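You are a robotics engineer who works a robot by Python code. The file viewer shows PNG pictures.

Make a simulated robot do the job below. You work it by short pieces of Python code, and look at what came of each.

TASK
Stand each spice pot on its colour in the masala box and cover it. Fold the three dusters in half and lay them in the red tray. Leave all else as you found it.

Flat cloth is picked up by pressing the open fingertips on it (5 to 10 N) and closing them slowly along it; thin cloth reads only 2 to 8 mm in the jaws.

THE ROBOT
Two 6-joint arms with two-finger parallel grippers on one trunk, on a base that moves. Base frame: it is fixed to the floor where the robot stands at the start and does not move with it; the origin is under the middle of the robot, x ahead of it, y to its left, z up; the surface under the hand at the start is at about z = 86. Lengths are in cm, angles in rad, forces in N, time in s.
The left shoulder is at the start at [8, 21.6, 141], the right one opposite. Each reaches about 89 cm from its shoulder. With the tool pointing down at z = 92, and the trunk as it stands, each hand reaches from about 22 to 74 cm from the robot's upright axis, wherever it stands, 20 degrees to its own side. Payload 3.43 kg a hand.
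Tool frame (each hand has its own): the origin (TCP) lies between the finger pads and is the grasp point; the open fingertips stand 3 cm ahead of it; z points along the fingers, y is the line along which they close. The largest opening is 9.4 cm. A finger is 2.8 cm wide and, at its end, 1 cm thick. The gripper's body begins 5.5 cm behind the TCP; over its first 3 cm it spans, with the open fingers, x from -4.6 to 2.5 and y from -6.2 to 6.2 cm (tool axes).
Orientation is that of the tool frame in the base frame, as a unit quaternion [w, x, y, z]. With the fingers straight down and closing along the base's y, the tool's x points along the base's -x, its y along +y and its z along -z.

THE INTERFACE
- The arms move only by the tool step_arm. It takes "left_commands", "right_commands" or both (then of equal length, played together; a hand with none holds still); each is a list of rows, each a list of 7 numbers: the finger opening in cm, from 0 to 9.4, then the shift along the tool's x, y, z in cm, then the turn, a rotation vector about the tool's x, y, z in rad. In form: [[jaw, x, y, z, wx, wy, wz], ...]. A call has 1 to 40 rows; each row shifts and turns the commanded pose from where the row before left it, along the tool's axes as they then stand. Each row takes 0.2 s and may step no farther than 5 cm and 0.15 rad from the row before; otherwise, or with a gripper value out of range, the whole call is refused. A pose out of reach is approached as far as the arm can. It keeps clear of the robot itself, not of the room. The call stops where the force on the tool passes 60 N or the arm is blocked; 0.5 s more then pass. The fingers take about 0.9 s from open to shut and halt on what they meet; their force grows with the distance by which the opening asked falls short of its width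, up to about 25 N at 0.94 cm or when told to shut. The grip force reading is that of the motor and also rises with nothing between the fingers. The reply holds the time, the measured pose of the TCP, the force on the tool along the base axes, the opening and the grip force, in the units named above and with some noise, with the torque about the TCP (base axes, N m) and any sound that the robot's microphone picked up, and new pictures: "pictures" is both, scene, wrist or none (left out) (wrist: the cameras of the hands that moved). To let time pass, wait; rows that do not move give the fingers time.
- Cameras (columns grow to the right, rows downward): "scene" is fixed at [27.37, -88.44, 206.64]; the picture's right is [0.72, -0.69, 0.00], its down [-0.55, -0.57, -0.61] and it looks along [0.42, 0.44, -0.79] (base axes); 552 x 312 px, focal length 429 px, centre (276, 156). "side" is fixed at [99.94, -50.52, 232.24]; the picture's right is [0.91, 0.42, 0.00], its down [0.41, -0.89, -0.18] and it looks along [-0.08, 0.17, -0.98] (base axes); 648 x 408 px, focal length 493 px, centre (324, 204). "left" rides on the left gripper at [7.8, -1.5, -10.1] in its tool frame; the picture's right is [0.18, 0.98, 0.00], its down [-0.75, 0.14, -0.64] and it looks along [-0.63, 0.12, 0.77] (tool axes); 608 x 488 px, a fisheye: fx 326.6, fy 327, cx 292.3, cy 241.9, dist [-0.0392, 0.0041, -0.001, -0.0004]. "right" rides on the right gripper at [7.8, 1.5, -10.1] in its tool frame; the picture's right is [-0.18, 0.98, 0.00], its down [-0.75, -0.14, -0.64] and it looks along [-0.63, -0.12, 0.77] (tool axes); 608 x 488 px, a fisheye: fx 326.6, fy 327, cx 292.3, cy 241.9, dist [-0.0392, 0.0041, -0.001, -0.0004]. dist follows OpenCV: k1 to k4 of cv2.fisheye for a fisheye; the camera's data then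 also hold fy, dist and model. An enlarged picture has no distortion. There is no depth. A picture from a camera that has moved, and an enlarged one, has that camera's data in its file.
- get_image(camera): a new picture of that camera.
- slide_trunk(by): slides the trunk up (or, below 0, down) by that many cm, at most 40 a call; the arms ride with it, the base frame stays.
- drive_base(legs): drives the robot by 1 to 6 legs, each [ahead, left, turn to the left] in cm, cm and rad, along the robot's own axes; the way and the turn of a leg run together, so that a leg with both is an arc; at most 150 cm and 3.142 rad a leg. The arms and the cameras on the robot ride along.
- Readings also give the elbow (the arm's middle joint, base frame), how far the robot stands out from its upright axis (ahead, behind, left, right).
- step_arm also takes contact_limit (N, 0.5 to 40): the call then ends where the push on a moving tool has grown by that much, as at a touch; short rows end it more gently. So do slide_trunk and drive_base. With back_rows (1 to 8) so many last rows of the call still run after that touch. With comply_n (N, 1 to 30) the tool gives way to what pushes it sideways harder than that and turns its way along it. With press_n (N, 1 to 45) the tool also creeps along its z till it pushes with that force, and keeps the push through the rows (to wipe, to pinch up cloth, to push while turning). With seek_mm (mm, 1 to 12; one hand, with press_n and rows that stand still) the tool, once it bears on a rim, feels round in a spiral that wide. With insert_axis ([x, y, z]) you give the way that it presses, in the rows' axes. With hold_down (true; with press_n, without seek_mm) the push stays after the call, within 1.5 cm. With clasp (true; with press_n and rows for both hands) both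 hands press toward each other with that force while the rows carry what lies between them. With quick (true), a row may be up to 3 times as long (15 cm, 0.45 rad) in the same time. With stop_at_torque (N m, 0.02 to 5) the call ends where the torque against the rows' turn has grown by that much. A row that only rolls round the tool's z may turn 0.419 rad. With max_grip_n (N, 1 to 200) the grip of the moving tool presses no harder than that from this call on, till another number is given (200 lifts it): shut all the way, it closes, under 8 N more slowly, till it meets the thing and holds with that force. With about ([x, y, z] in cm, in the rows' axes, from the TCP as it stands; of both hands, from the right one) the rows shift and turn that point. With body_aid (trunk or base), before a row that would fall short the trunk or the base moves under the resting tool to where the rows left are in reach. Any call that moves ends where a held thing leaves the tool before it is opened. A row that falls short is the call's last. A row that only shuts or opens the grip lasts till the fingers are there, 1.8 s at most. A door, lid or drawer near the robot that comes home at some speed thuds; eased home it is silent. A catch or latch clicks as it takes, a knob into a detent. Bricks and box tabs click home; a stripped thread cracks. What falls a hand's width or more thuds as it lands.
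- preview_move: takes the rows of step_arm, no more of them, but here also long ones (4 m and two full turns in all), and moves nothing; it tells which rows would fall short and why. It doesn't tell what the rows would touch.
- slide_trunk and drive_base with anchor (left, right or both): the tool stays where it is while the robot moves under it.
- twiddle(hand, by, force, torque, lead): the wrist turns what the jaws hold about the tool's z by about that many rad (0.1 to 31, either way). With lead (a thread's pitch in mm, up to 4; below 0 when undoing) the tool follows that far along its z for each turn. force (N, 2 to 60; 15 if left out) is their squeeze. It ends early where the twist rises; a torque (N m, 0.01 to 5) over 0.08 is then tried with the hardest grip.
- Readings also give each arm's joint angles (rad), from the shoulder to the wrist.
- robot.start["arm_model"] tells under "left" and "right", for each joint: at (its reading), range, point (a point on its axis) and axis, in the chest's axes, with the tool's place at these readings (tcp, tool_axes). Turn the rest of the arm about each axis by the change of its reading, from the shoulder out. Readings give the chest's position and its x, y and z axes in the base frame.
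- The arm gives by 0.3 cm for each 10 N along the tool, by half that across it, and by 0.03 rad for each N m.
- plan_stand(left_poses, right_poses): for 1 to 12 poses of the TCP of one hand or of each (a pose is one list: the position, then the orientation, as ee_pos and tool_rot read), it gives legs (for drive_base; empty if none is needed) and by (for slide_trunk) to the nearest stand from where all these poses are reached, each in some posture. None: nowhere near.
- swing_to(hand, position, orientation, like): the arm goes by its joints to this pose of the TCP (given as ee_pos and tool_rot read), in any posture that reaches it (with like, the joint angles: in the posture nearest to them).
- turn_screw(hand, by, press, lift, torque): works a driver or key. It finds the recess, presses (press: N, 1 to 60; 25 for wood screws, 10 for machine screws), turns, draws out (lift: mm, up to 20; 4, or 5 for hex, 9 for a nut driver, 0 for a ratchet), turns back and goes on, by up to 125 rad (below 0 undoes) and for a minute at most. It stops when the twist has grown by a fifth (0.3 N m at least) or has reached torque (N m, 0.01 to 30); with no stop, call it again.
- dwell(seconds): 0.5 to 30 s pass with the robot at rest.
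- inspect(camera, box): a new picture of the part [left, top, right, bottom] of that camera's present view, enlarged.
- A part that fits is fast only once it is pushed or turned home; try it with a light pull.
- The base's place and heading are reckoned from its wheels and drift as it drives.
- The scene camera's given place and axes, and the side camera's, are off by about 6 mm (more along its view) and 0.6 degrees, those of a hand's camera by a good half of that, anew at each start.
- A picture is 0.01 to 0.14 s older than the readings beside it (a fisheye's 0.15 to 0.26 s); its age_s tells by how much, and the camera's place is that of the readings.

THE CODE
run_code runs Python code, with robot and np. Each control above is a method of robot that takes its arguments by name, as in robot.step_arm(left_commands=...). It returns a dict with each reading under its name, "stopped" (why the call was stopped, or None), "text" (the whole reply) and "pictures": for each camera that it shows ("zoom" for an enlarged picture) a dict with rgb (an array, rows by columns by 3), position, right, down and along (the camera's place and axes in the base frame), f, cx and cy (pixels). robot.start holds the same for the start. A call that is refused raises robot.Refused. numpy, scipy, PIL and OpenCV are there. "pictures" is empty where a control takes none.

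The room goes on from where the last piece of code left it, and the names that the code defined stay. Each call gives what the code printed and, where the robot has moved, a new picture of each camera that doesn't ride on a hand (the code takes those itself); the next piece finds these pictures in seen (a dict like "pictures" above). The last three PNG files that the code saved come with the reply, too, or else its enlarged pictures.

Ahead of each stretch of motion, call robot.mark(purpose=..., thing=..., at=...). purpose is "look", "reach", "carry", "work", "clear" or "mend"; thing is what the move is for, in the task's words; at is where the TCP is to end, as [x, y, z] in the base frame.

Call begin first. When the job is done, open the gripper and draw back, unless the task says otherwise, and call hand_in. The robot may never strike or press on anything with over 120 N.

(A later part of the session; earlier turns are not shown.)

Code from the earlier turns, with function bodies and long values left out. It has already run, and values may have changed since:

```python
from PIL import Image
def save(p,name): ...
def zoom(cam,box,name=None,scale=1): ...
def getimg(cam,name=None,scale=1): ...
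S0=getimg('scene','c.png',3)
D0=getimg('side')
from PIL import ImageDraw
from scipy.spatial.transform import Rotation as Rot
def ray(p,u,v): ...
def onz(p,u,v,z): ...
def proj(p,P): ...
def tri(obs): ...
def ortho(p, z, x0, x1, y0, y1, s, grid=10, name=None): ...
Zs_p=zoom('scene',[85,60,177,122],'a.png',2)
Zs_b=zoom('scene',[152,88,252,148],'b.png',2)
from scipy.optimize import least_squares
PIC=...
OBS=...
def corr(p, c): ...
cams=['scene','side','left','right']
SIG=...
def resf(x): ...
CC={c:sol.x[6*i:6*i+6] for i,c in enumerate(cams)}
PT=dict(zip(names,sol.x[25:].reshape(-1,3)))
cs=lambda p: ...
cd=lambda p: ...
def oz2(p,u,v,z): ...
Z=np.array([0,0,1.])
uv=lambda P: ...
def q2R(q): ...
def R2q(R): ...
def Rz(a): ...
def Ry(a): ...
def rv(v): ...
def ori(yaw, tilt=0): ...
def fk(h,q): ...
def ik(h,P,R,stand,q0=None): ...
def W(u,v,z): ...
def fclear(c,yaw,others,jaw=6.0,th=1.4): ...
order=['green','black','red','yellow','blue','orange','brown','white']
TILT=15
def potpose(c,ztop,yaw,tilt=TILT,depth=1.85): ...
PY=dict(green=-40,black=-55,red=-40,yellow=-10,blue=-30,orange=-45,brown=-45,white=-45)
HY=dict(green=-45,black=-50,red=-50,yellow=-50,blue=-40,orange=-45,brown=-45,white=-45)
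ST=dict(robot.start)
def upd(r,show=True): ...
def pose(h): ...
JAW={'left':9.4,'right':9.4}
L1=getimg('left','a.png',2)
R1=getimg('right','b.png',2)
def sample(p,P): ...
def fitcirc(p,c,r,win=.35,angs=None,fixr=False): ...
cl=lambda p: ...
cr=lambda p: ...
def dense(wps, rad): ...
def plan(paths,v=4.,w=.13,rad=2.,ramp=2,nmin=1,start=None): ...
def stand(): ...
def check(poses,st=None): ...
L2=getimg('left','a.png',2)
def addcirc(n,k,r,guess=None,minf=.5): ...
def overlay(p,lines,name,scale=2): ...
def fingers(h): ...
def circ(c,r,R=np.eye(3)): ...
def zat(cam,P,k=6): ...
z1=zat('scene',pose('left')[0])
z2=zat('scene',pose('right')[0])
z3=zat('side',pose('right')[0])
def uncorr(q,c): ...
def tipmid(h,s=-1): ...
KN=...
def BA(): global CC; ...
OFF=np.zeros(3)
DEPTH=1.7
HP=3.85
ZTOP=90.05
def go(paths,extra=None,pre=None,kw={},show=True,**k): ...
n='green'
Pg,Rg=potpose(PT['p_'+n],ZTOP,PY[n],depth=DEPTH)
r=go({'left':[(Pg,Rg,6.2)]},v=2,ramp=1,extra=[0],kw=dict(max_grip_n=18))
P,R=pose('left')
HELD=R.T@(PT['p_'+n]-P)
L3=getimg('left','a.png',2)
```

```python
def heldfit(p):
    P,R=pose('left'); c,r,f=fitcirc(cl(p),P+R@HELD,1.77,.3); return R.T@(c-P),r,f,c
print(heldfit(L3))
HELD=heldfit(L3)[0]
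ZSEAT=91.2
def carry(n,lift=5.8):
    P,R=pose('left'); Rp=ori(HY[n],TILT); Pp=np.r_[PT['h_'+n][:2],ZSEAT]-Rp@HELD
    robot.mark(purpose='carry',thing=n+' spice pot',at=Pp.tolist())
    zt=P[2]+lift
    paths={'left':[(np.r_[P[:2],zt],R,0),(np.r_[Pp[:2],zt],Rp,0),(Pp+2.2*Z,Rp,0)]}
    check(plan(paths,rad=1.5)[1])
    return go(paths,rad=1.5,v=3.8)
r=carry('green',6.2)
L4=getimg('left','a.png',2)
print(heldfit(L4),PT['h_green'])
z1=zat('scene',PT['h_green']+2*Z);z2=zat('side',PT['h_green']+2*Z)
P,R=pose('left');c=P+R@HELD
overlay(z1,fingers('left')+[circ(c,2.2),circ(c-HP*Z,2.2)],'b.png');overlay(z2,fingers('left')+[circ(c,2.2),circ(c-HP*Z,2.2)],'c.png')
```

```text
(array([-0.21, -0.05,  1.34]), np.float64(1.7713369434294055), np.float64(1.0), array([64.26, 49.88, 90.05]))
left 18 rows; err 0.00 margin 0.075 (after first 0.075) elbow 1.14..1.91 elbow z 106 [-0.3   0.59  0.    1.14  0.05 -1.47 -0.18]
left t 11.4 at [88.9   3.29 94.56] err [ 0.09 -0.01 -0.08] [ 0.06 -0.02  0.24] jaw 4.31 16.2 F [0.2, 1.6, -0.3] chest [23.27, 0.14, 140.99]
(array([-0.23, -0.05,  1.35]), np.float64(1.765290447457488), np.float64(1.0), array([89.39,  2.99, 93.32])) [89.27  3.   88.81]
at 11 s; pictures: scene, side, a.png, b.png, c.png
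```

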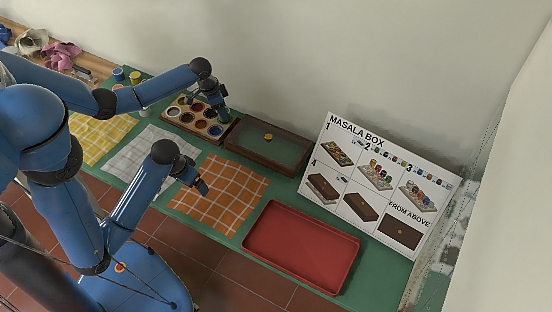

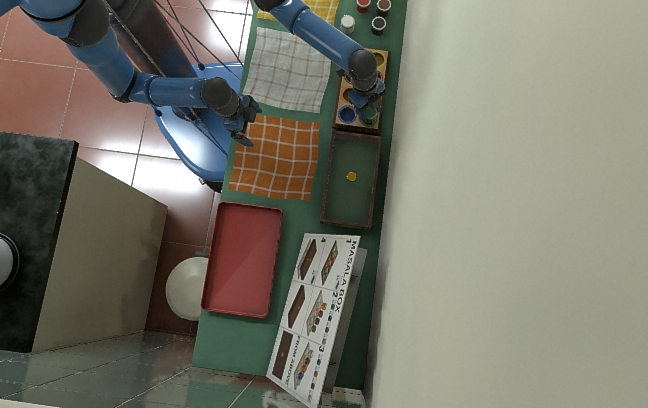

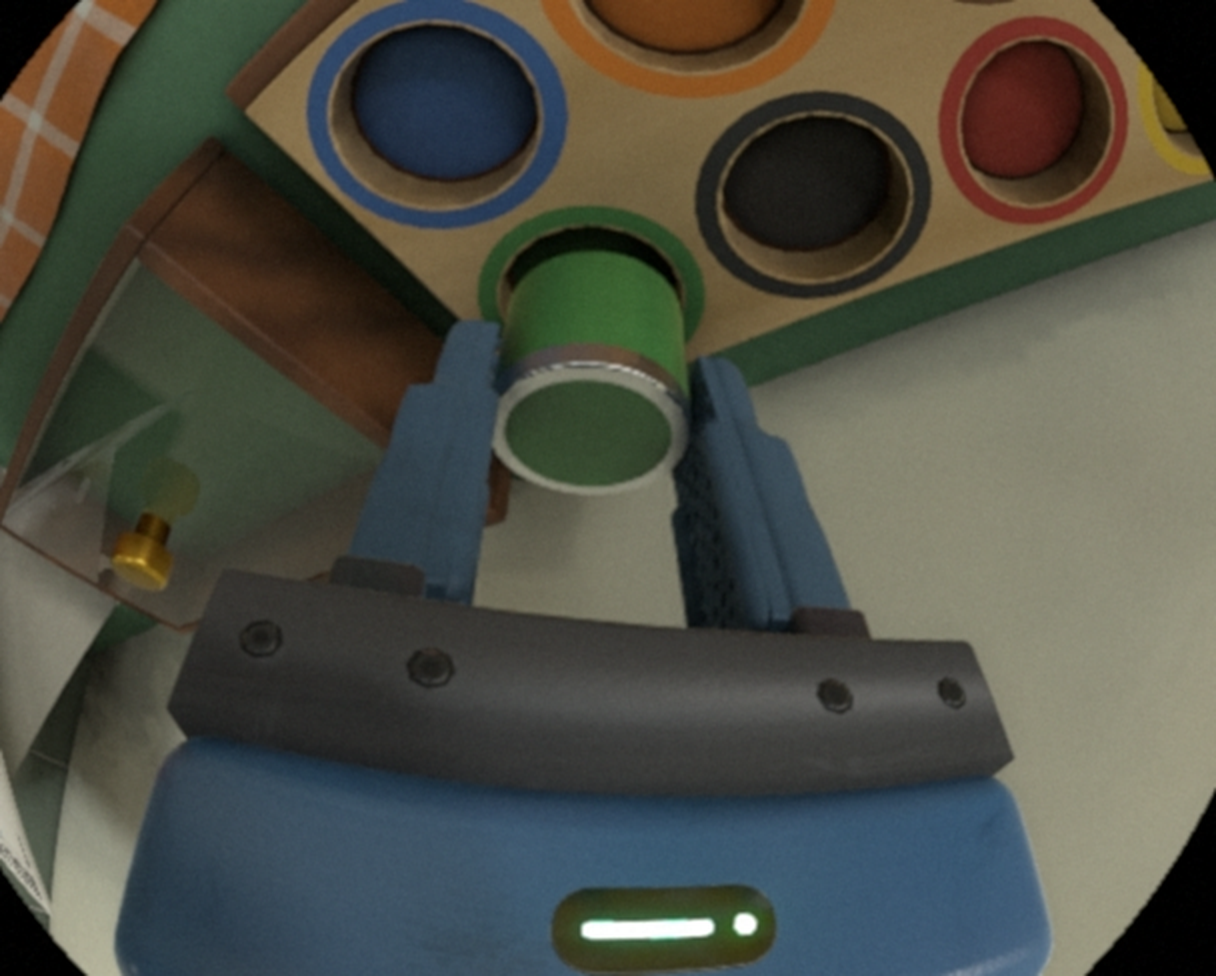

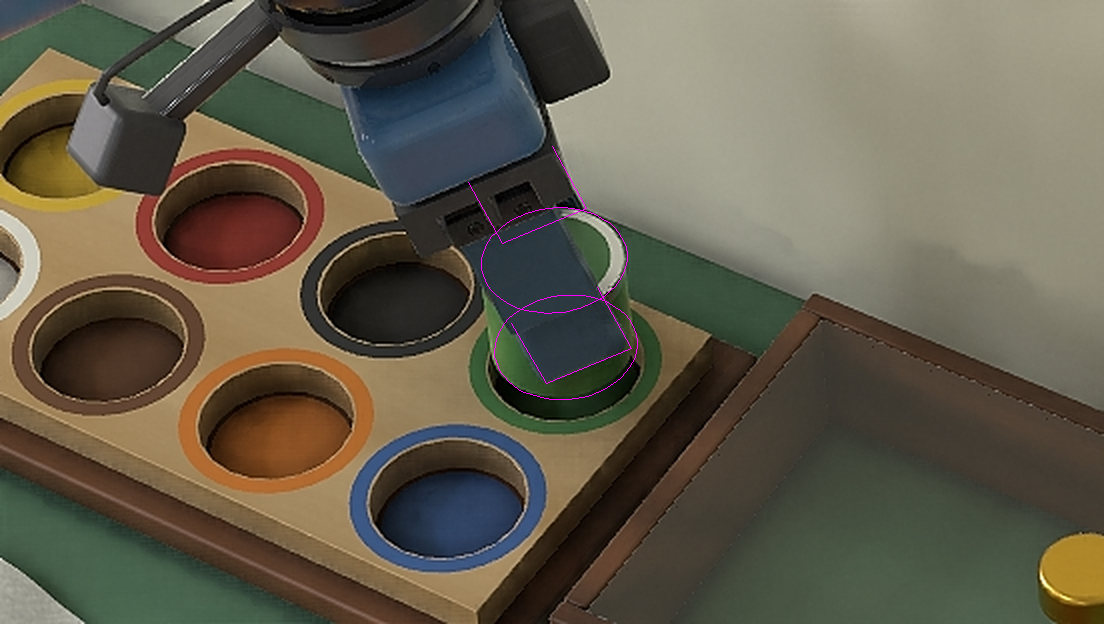

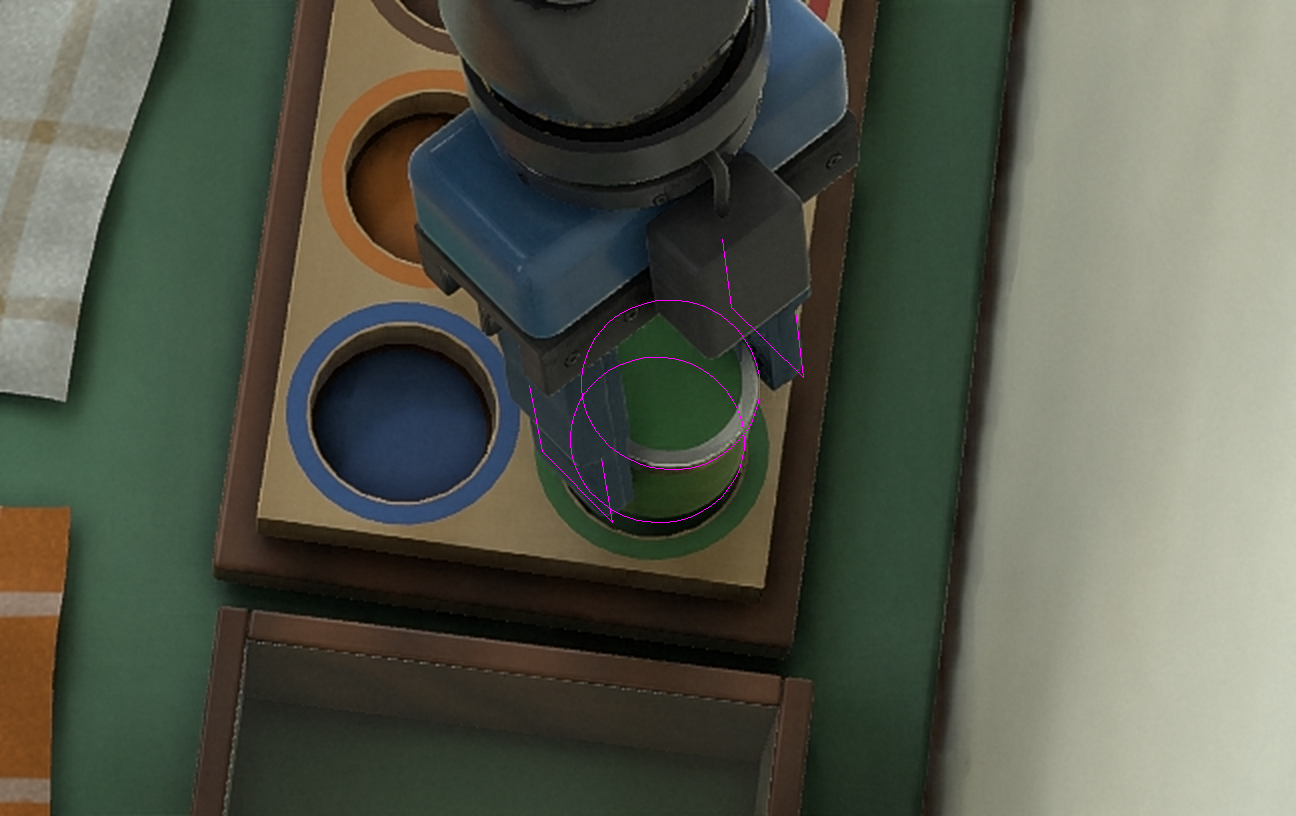

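```python
for m in('blue','black','red','green'): 
    c,r_,f=fitcirc(cl(L4),PT['h_'+m],2.98,.3);print(m,c-PT['h_'+m],r_,f)
def insert(n,d=np.zeros(3)):
    P,R=pose('left'); Pp=np.r_[PT['h_'+n][:2],ZSEAT]-R@HELD+d
    return go({'left':[(np.r_[Pp[:2],P[2]-.3],R,0),(Pp,R,0)]},v=.5,ramp=0,rad=.1,kw=dict(contact_limit=7))
HELD=heldfit(L4)[0]
r=insert('green')
L5=getimg('left','a.png',2);print(heldfit(L5))
```

```text
blue [ 0.08 -0.03  0.  ] 2.9538627686384333 0.9444444444444444
black [ 0.05 -0.1   0.  ] 2.9435855373081816 1.0
red [ 0.07 -0.13  0.  ] 2.943186817833045 1.0
green [ 0.02 -0.06  0.  ] 2.9446011489715405 0.6777777777777778
left t 13.3 at [88.82  3.3  92.71] err [ 0.04 -0.    0.27] [ 0. -0.  0.] jaw 4.31 16.4 F [0.9, 0.1, 3.0] chest [23.24, 0.13, 140.99]
!! stopped in row 5 (left hand): the force on the tool changed by as much as was asked; the commanded pose now lies on the row's line, as far along as the tool got ["stopped in row 5 (left hand): the force on the tool changed by as much as was asked; the commanded pose now lies on the row's line, as far along as the tool got"]
(array([-0.21, -0.05,  1.34]), np.float64(1.768378565407925), np.float64(1.0), array([89.29,  3.  , 91.47]))
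at 13 s; pictures: scene, side, a.png
```

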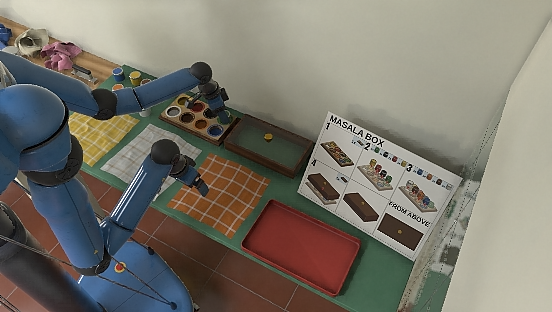

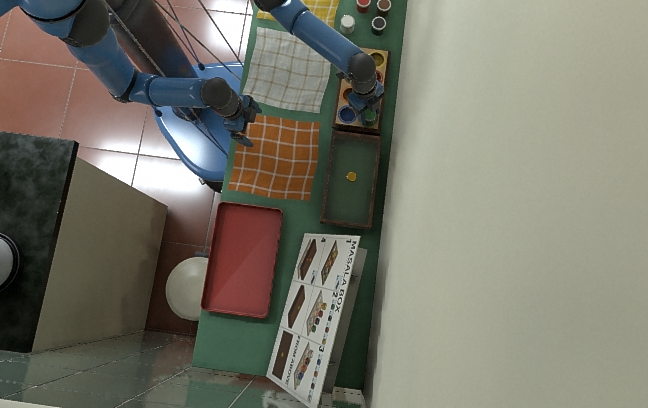

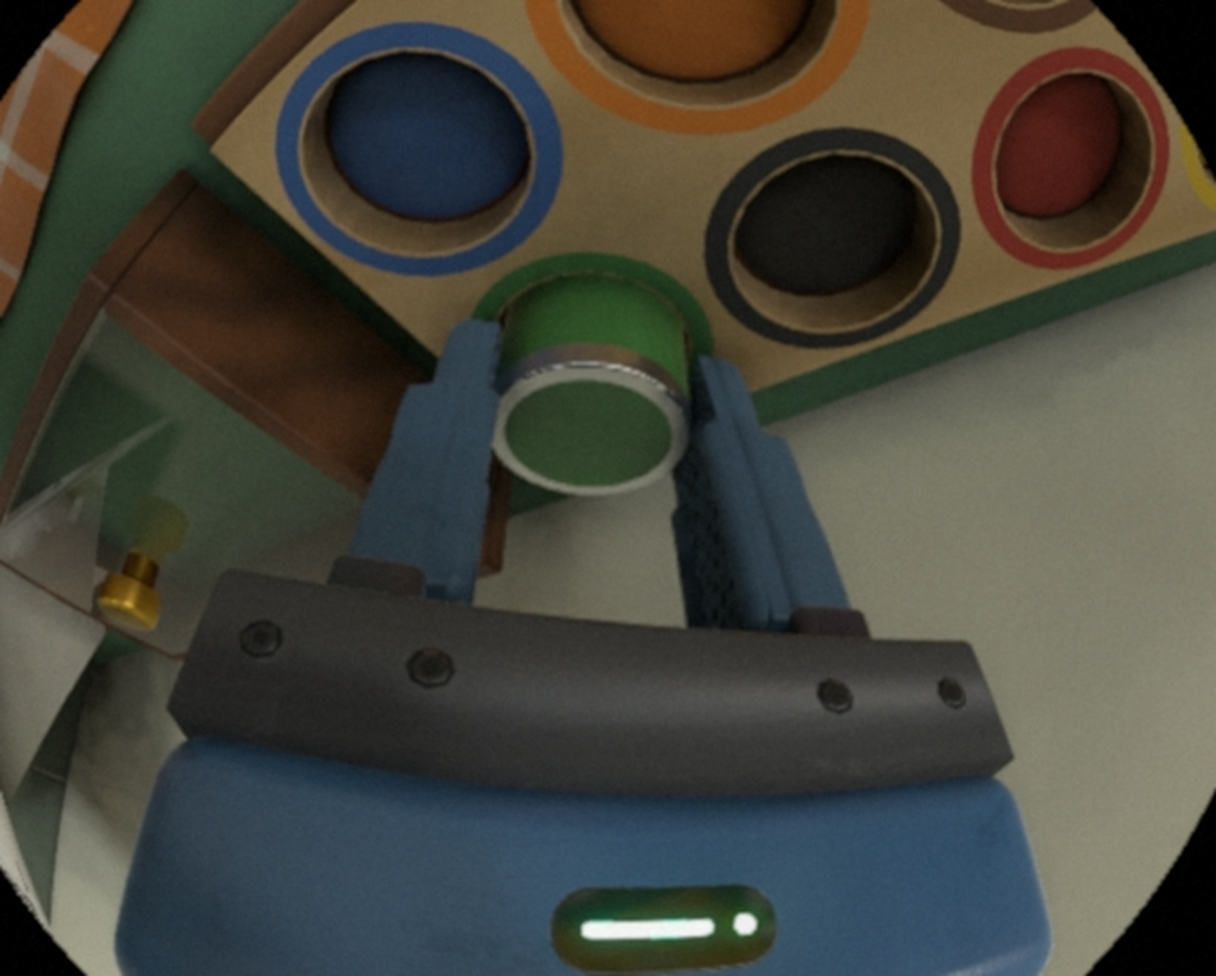

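```python
ZSEAT=91.4
def release(n,jaw=5.8):
    P,R=pose('left'); robot.mark(purpose='clear',thing=n+' spice pot',at=(P+2.6*Z).tolist())
    return go({'left':[(P+2.6*Z,R,jaw)]},pre=[jaw],v=1.5,ramp=0)
def grab(n,jaw=5.8):
    global HELD
    P,R=pose('left'); Pg,Rg=potpose(PT['p_'+n],ZTOP,PY[n],depth=DEPTH)
    robot.mark(purpose='reach',thing=n+' spice pot',at=Pg.tolist())
    d=(Pg-P)*[1,1,0];d/=np.linalg.norm(d)
    paths={'left':[(P+d*1.5+1.0*Z,R,jaw),(np.r_[Pg[:2],P[2]+.7],Rg,jaw),(Pg,Rg,jaw)]}
    rows,poses=plan(paths,rad=1.5);check(poses)
    # last part of the way down more slowly
    r1,p1=plan({'left':paths['left'][:2]+[(Pg+2.6*Z,Rg,jaw)]},rad=1.5,v=3.8)
    r2,p2=plan({'left':[(Pg,Rg,jaw)]},v=.9,ramp=0,start={'left':(Pg+2.6*Z,Rg)})
    r=upd(robot.step_arm(left_commands=r1['left']+r2['left']),False); JAW['left']=jaw
    P,R=pose('left'); HELD=R.T@(PT['p_'+n]-P); im=getimg('left'); hf=heldfit(im)
    print('at grasp',P-Pg,r['stopped'],ST['left_wrist_force'],hf)
    assert not r['stopped'] and abs(hf[0][1])<.4 and abs(hf[0][0]+.2)<.4 and hf[2]>.6
    r=upd(robot.step_arm(left_commands=[[0,0,0,0,0,0,0]],max_grip_n=18),False); JAW['left']=0
    P,R=pose('left'); HELD=R.T@(hf[3]-P); HELD[1]=-.05
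    hf=heldfit(getimg('left')); print('held',hf,ST['left_grip_width'],ST['left_gripper_force'])
    assert 3.9<ST['left_grip_width']<4.7 and hf[2]>.6
    HELD=hf[0]
def hovercheck(n,name='a.png'):
    global HELD
    im=getimg('left',name,2); hf=heldfit(im); print('hover',hf,'moved in grip',hf[0]-HELD)
    ds=[]
    for m in order[order.index(n):]:
        w=proj(cl(im),PT['h_'+m])
        if 40<w[0]<570 and 0<w[1]<300:
            c,r_,f=fitcirc(cl(im),PT['h_'+m],2.95,.3,fixr=True);print(m,c-PT['h_'+m],round(f,2))
            if f>.45: ds.append(c-PT['h_'+m])
    assert np.linalg.norm(hf[0]-HELD)<.15
    return np.mean(ds,0) if ds else None
release('green');grab('black');carry('black',5.0);d=hovercheck('black');print(d)
save(zat('scene',PT['h_black']+2*Z),'b.png')
```

```text
left t 14.7 at [88.73  3.36 95.31] err [-0.09  0.06  0.  ] [ 0. -0.  0.] jaw 5.81 0.0 F [1.3, 1.7, -1.5] chest [23.26, 0.12, 140.99]
left 11 rows; err 0.00 margin 0.247 (after first 0.247) elbow 1.16..1.60 elbow z 108 [ 0.31  0.31  0.    1.49  0.21 -1.64 -0.93]
at grasp [ 0.11 -0.03 -0.02] None [1.0, 0.7, 0.0] (array([-0.2 ,  0.07,  1.27]), np.float64(1.7700361512268656), np.float64(1.0), array([79.99, 32.36, 90.06]))
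held (array([-0.14, -0.04,  1.29]), np.float64(1.762346544108147), np.float64(1.0), array([79.88, 32.29, 90.06])) 4.29 14.9
left 10 rows; err 0.00 margin 0.240 (after first 0.240) elbow 1.31..1.61 elbow z 108 [-0.18  0.5   0.    1.31  0.1  -1.56 -0.37]
left t 22.2 at [87.11  9.35 94.78] err [ 0.01 -0.06 -0.03] [-0.07 -0.07 -0.29] jaw 4.29 15.4 F [-1.2, 0.0, 1.1] chest [23.28, 0.15, 140.99]
hover (array([-0.14, -0.03,  1.29]), np.float64(1.7646317734240113), np.float64(1.0), array([87.49,  9.07, 93.57])) moved in grip [ 0.    0.01 -0.  ]
black [ 0.08 -0.04  0.  ] 0.66
red [ 0.09 -0.04  0.  ] 1.0
yellow [ 0.14 -0.08  0.  ] 0.72
blue [ 0.09 -0.01  0.  ] 1.0
orange [ 0.11 -0.02  0.  ] 1.0
[ 0.11 -0.04  0.  ]
at 22 s; pictures: scene, side, a.png, b.png
```

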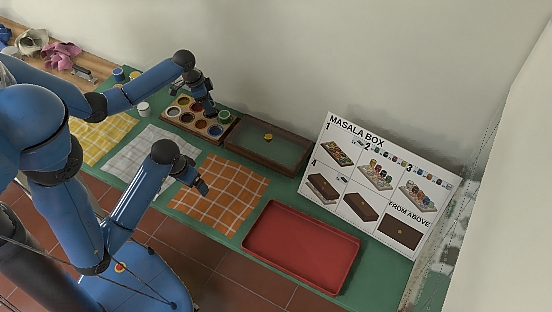

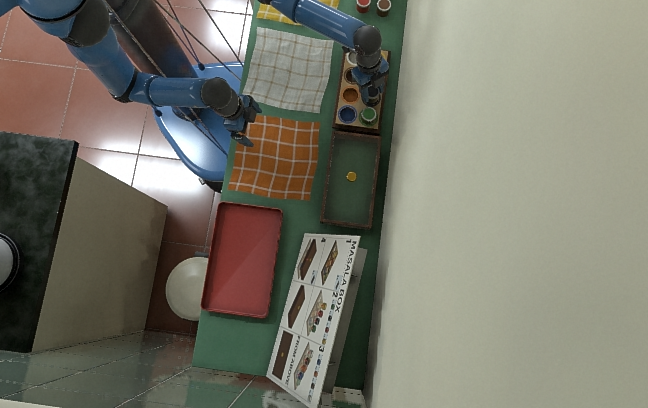

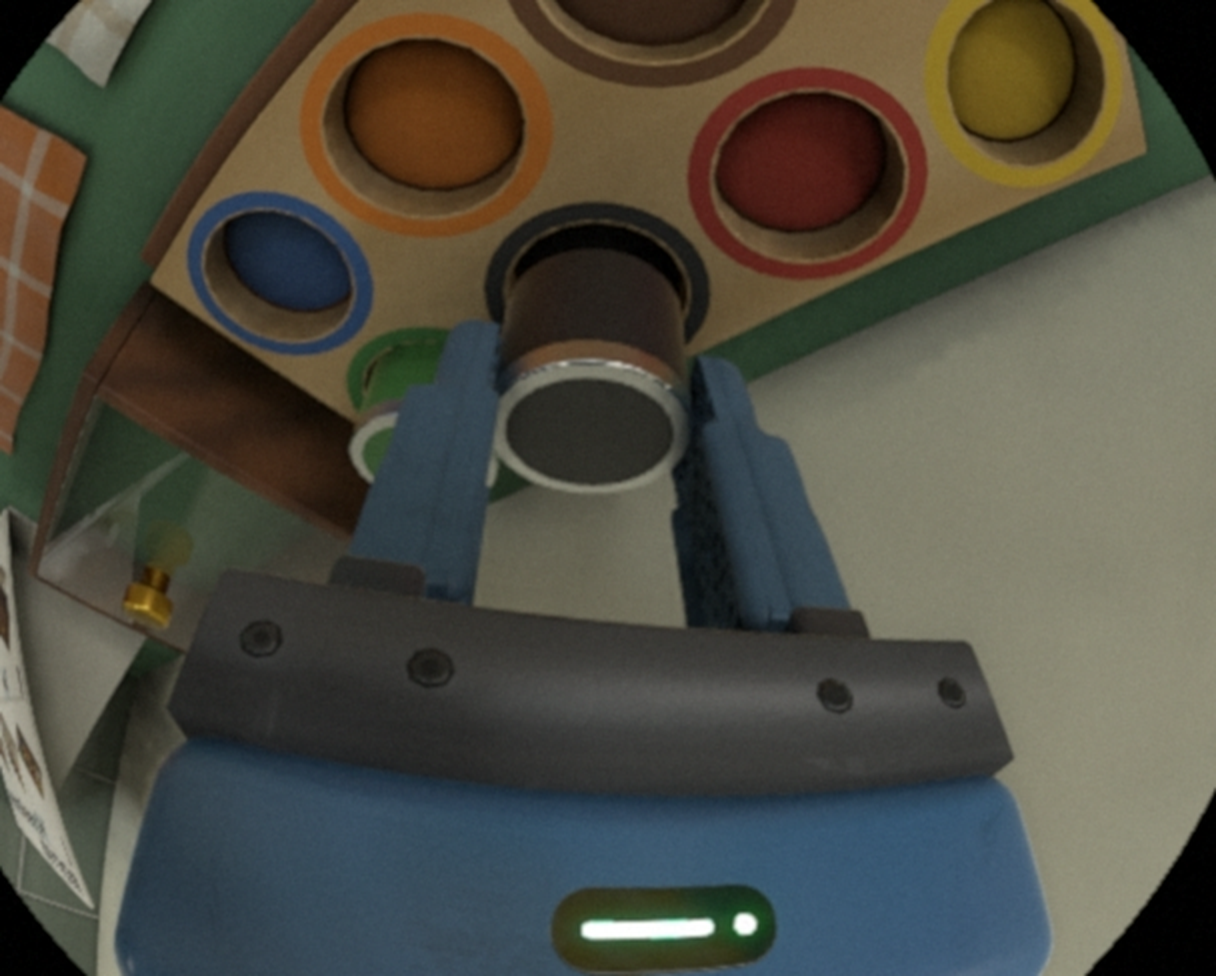

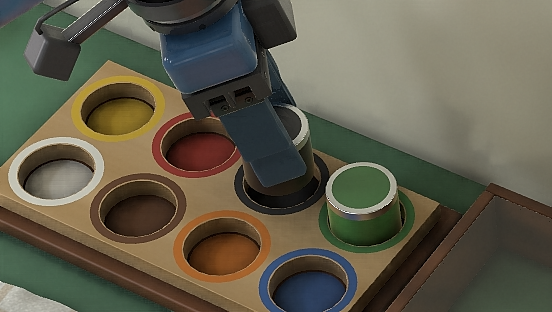

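```python
def seat(n,d):
    assert d is not None and np.linalg.norm(d)<.3
    r=insert(n,d*.7); P,R=pose('left'); zt=(P+R@HELD)[2]; hf=heldfit(getimg('left')); print('seated top',zt,'slip',hf[0]-HELD)
    assert zt<91.65 and np.linalg.norm(hf[0]-HELD)<.2
seat('black',d);release('black');grab('red');carry('red',5.0);d=hovercheck('red');print(d)
save(zat('scene',PT['h_white']+2*Z,3),'b.png')
```

```text
left t 23.7 at [87.16  9.4  92.66] err [-0.01  0.01  0.05] [ 0.  0. -0.] jaw 4.29 15.3 F [1.3, -0.2, 1.4] chest [23.28, 0.12, 140.99]
seated top 91.44805618055868 slip [ 0.  0. -0.]
left t 25.1 at [87.19  9.42 95.24] err [ 0.03  0.02 -0.02] [ 0.  0. -0.] jaw 5.79 0.2 F [0.6, 1.1, -1.2] chest [23.26, 0.12, 140.99]
left 12 rows; err 0.00 margin 0.197 (after first 0.197) elbow 1.31..1.83 elbow z 106 [ 0.46  0.13  0.    1.72  0.2  -1.68 -0.82]
at grasp [-0.11 -0.    0.03] None [0.1, 3.5, 2.8] (array([0.04, 0.09, 1.26]), np.float64(1.8323280064796814), np.float64(0.5777777777777777), array([71.99, 37.66, 90.06]))
Traceback (most recent call last):
  File "code22", line 6, in <module>
    seat('black',d);release('black');grab('red');carry('red',5.0);d=hovercheck('red');print(d)
                                     ~~~~^^^^^^^
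  File "code21", line 19, in grab
    assert not r['stopped'] and abs(hf[0][1])<.4 and abs(hf[0][0]+.2)<.4 and hf[2]>.6
           ^^^^^^^^^^^^^^^^^^^^^^^^^^^^^^^^^^^^^^^^^^^^^^^^^^^^^^^^^^^^^^^^^^^^^^^^^^
AssertionError
at 28 s; pictures: scene, side
```

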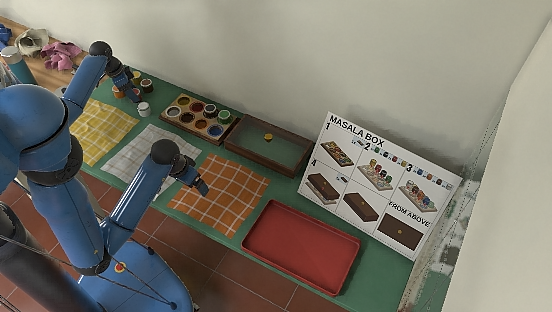

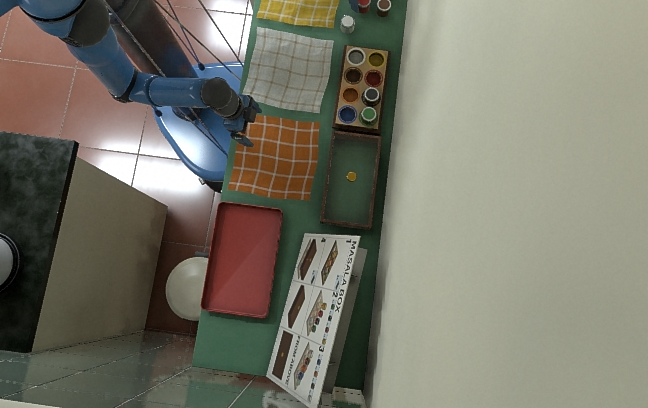

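```python
im=getimg('left');overlay(cl(im),[circ(PT['p_red'],1.77),circ(PT['p_brown'],1.77),circ(PT['p_white'],1.77)],'a.png')
print(fitcirc(cl(im),PT['p_red'],1.77,.2,fixr=True))
z=zat('scene',PT['p_red']);overlay(z,fingers('left')+[circ(PT['p_'+m],1.77) for m in order[2:]],'b.png')
```

```text
(array([72.02, 37.66, 90.06]), 1.77, np.float64(0.3888888888888889))
at 28 s; pictures: a.png, b.png
```

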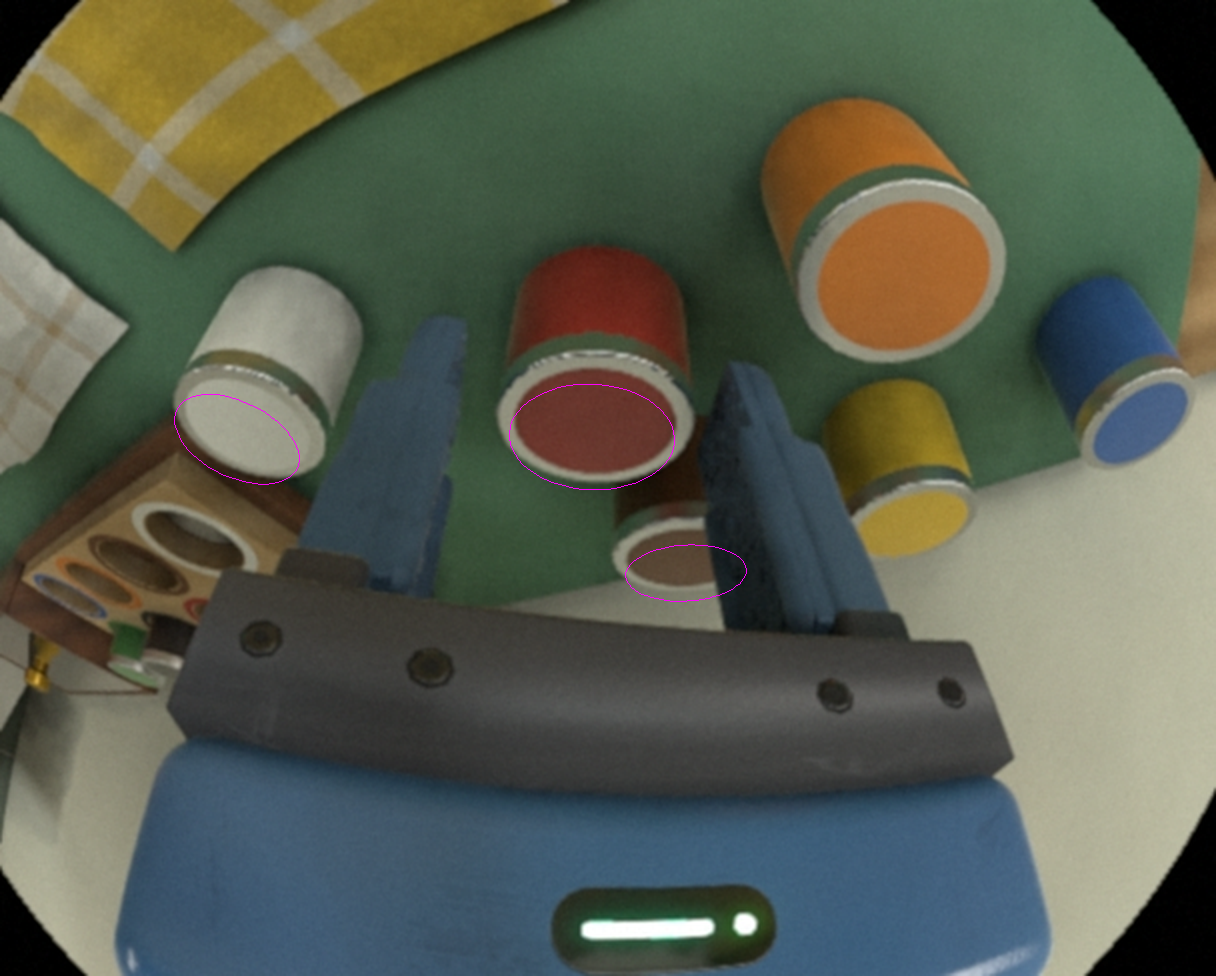

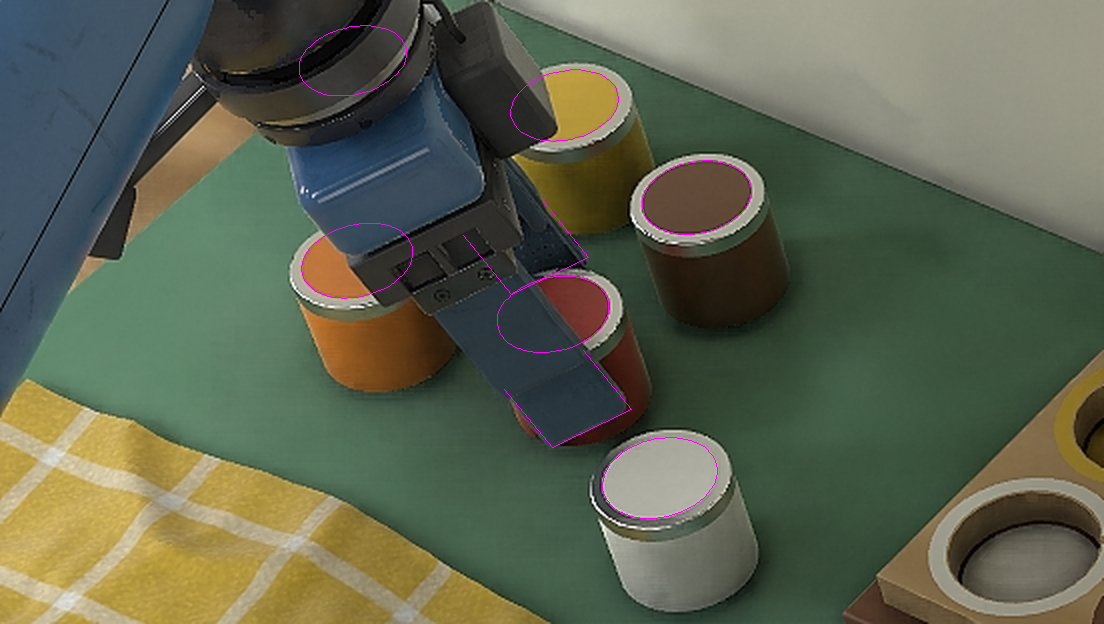

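```python
for m in('blue','black','red','green'): 
    c,r_,f=fitcirc(cl(L5),PT['h_'+m],2.98,.3);print(m,c-PT['h_'+m],r_,f)
def shut(n):
    global HELD
    r=upd(robot.step_arm(left_commands=[[0,0,0,0,0,0,0]],max_grip_n=18),False); JAW['left']=0
    aftershut(n)
def aftershut(n):
    global HELD
    P,R=pose('left'); HELD=R.T@(PT['p_'+n]-P); HELD[1]=-.05
    hf=heldfit(getimg('left')); print('held',hf,hf[3]-PT['p_'+n],ST['left_grip_width'],ST['left_gripper_force'])
    assert 3.9<ST['left_grip_width']<4.7 and hf[2]>.6
    HELD=hf[0]
def hovercheck(n):
    im=getimg('left','a.png',2); hf=heldfit(im); print('hover',hf[3]-PT['h_'+n],'moved in grip',hf[0]-HELD,hf[2])
    P,R=pose('left');c=P+R@HELD
    for cam,nm in(('scene','b.png'),('side','c.png')):
        z=zat(cam,PT['h_'+n]+2*Z);overlay(z,[circ(c,2.2),circ(c-HP*Z,2.2)]+[circ(PT['h_'+m],2.98) for m in order[order.index(n):]],nm)
    assert np.linalg.norm(hf[0]-HELD)<.15
shut('red');carry('red',5.0);hovercheck('red')
```

```text
blue [ 0.07 -0.02  0.  ] 2.9521377829220623 1.0
black [ 0.03 -0.1   0.  ] 2.9403697292455115 1.0
red [ 0.05 -0.14  0.  ] 2.9379409692592042 1.0
green [ 0.03 -0.05  0.  ] 2.9573631397058 0.5
held (array([-0.44, -0.03,  1.41]), np.float64(1.777719829108758), np.float64(1.0), array([72.4 , 37.32, 90.06])) [ 0.09 -0.16  0.  ] 4.29 17.1
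left 10 rows; err 0.00 margin 0.187 (after first 0.187) elbow 1.44..1.83 elbow z 106 [-0.07  0.41  0.    1.44  0.12 -1.62 -0.48]
left t 31.8 at [85.04 15.77 94.79] err [ 0.    0.08 -0.05] [ 0.   -0.08  0.08] jaw 4.29 15.5 F [0.2, -0.6, -0.2] chest [23.25, 0.18, 140.99]
hover [-0.    0.08  4.73] moved in grip [ 0. -0. -0.] 1.0
at 32 s; pictures: scene, side, a.png, b.png, c.png
```

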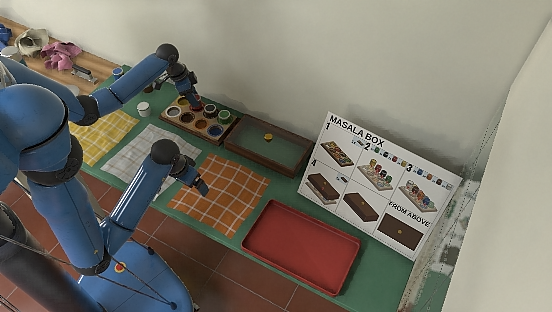

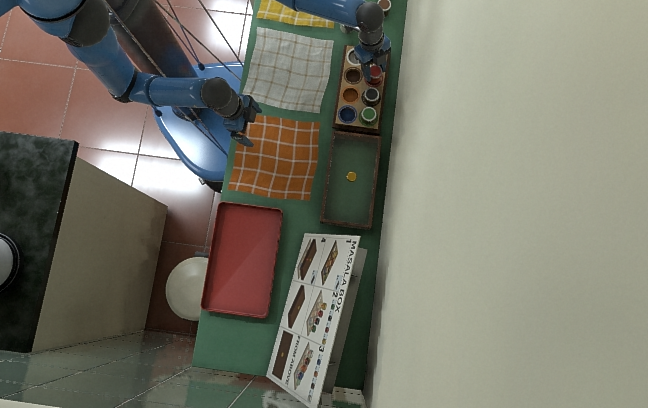

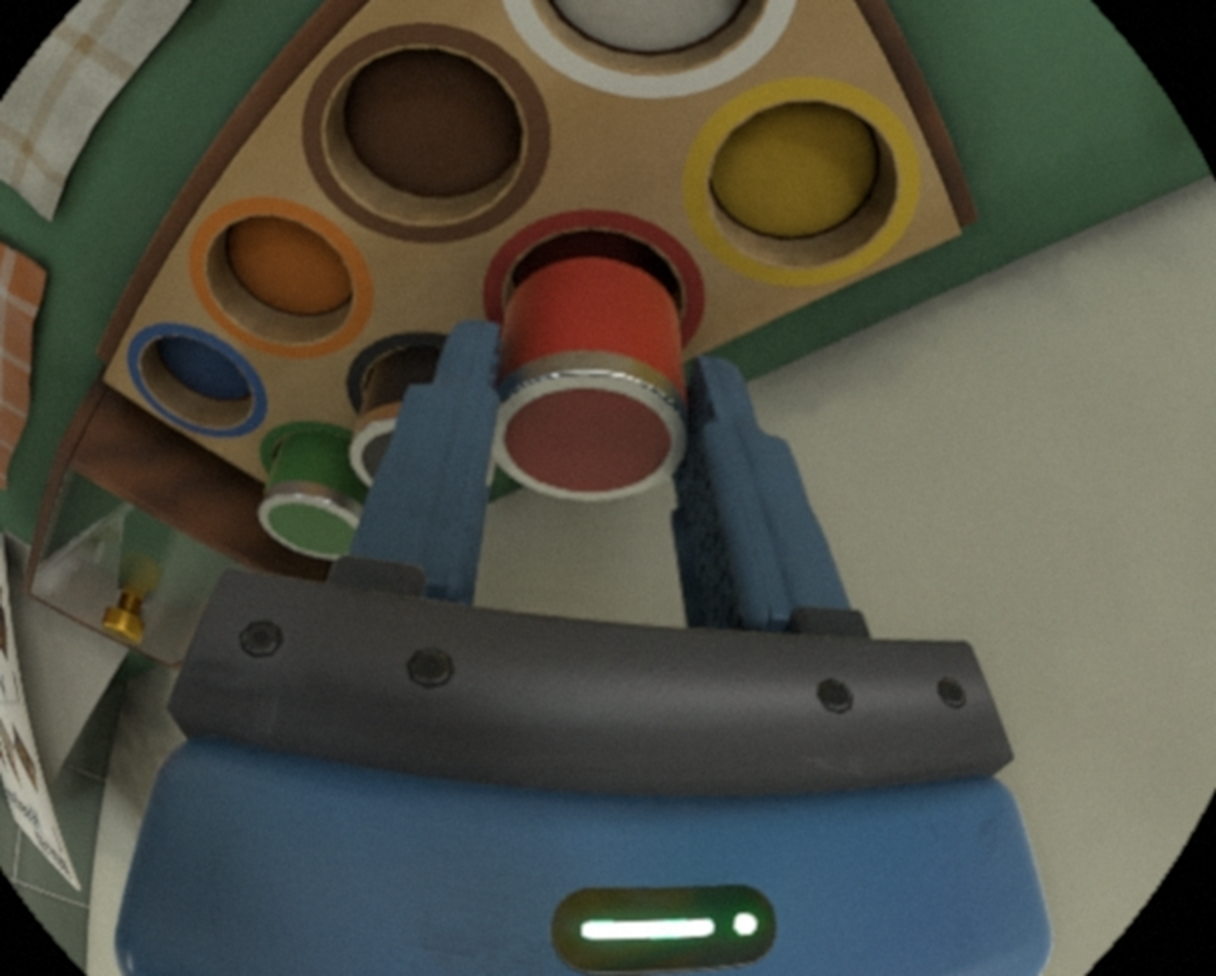

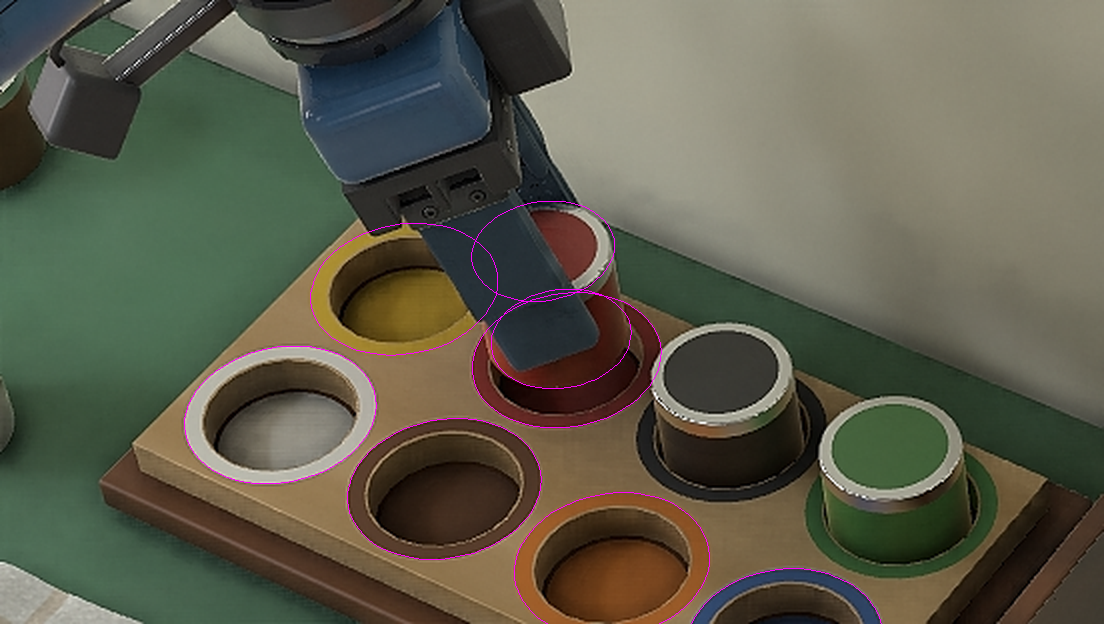

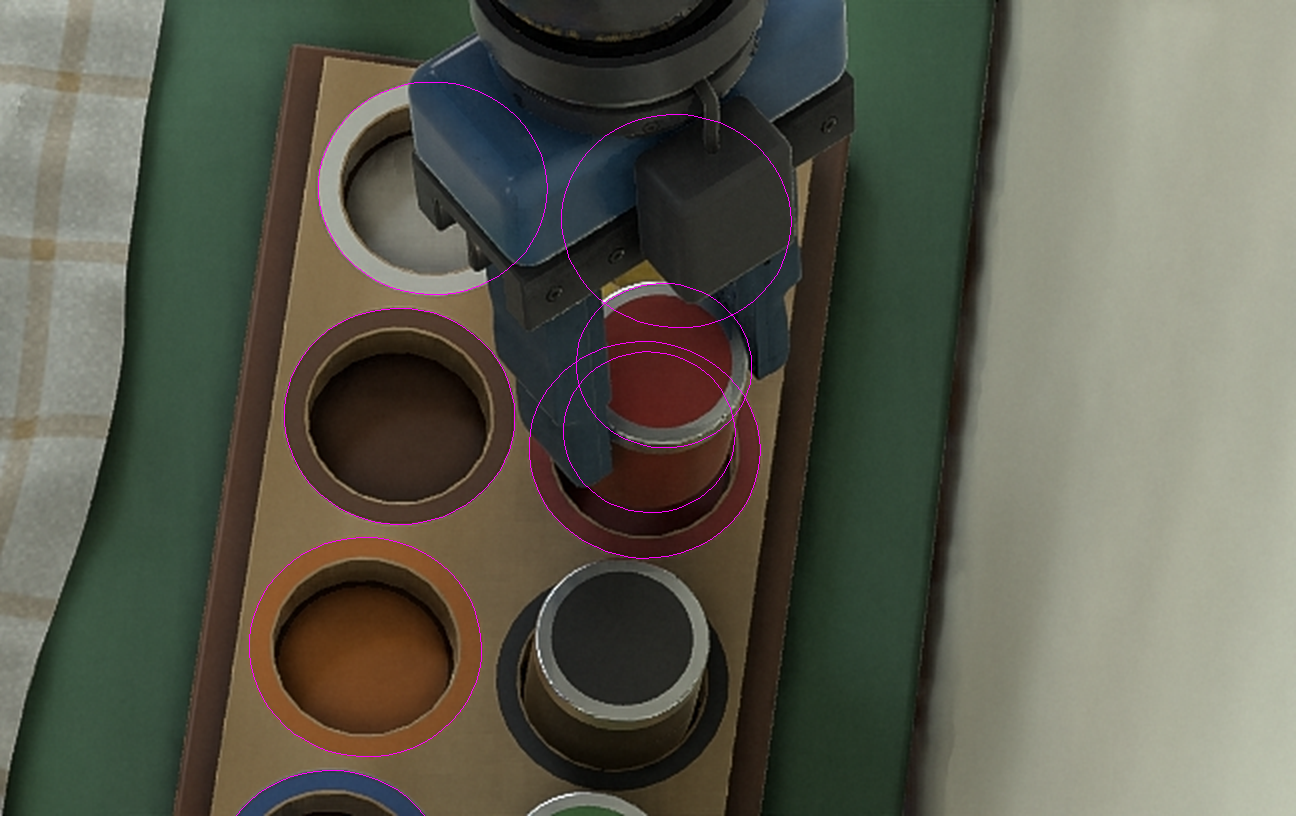

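```python
DH=np.array([.08,-.07,0])
def grab(n,jaw=5.8):
    P,R=pose('left'); Pg,Rg=potpose(PT['p_'+n],ZTOP,PY[n],depth=DEPTH)
    robot.mark(purpose='reach',thing=n+' spice pot',at=Pg.tolist())
    d=(Pg-P)*[1,1,0];d/=np.linalg.norm(d)
    wp=[(P+d*1.5+.8*Z,R,jaw),(np.r_[Pg[:2],P[2]+.7],Rg,jaw),(Pg+2.6*Z,Rg,jaw)]
    r1,p1=plan({'left':wp},rad=1.5,v=3.8);check(p1)
    r2,p2=plan({'left':[(Pg,Rg,jaw)]},v=.9,ramp=0,start={'left':(Pg+2.6*Z,Rg)})
    r=upd(robot.step_arm(left_commands=r1['left']+r2['left']),False); JAW['left']=jaw
    P,R=pose('left'); print('at grasp',P-Pg,r['stopped'],ST['left_wrist_force'])
    assert not r['stopped'] and np.linalg.norm(P-Pg)<.4 and np.linalg.norm(ST['left_wrist_force'])<7
    shut(n)
seat('red',DH);release('red');grab('yellow');carry('yellow',5.6);hovercheck('yellow')
```

```text
left t 33.1 at [85.14 15.62 92.64] err [ 0.05 -0.02 -0.  ] [ 0. -0. -0.] jaw 4.29 15.1 F [0.6, 1.9, 0.7] chest [23.28, 0.14, 140.99]
seated top 91.39675245622108 slip [-0.02 -0.    0.01]
left t 34.5 at [85.12 15.55 95.25] err [-0.02 -0.07  0.01] [ 0. -0. -0.] jaw 5.79 0.0 F [0.4, 1.7, -1.3] chest [23.26, 0.12, 140.99]
left 11 rows; err 0.02 margin 0.307 (after first 0.307) elbow 1.45..1.62 elbow z 108 [ 0.51  0.35  0.    1.51  0.1  -1.62 -0.37]
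at grasp [0.02 0.03 0.02] None [0.4, 3.8, 1.5]
held (array([-0.24, -0.07,  1.37]), np.float64(1.770784516414847), np.float64(1.0), array([78.13, 45.78, 90.06])) [ 0.05 -0.05 -0.  ] 4.29 16.9
left 10 rows; err 0.00 margin 0.271 (after first 0.271) elbow 1.44..1.63 elbow z 108 [ 0.06  0.37  0.    1.51  0.15 -1.67 -0.59]
left t 41.8 at [83.49 21.79 94.79] err [ 0.07  0.03 -0.07] [-0.02 -0.19 -0.02] jaw 4.29 16.7 F [-0.3, 1.5, 0.9] chest [23.28, 0.12, 140.99]
hover [0.15 0.02 4.73] moved in grip [-0.07  0.03  0.02] 1.0
at 42 s; pictures: scene, side, a.png, b.png, c.png
```

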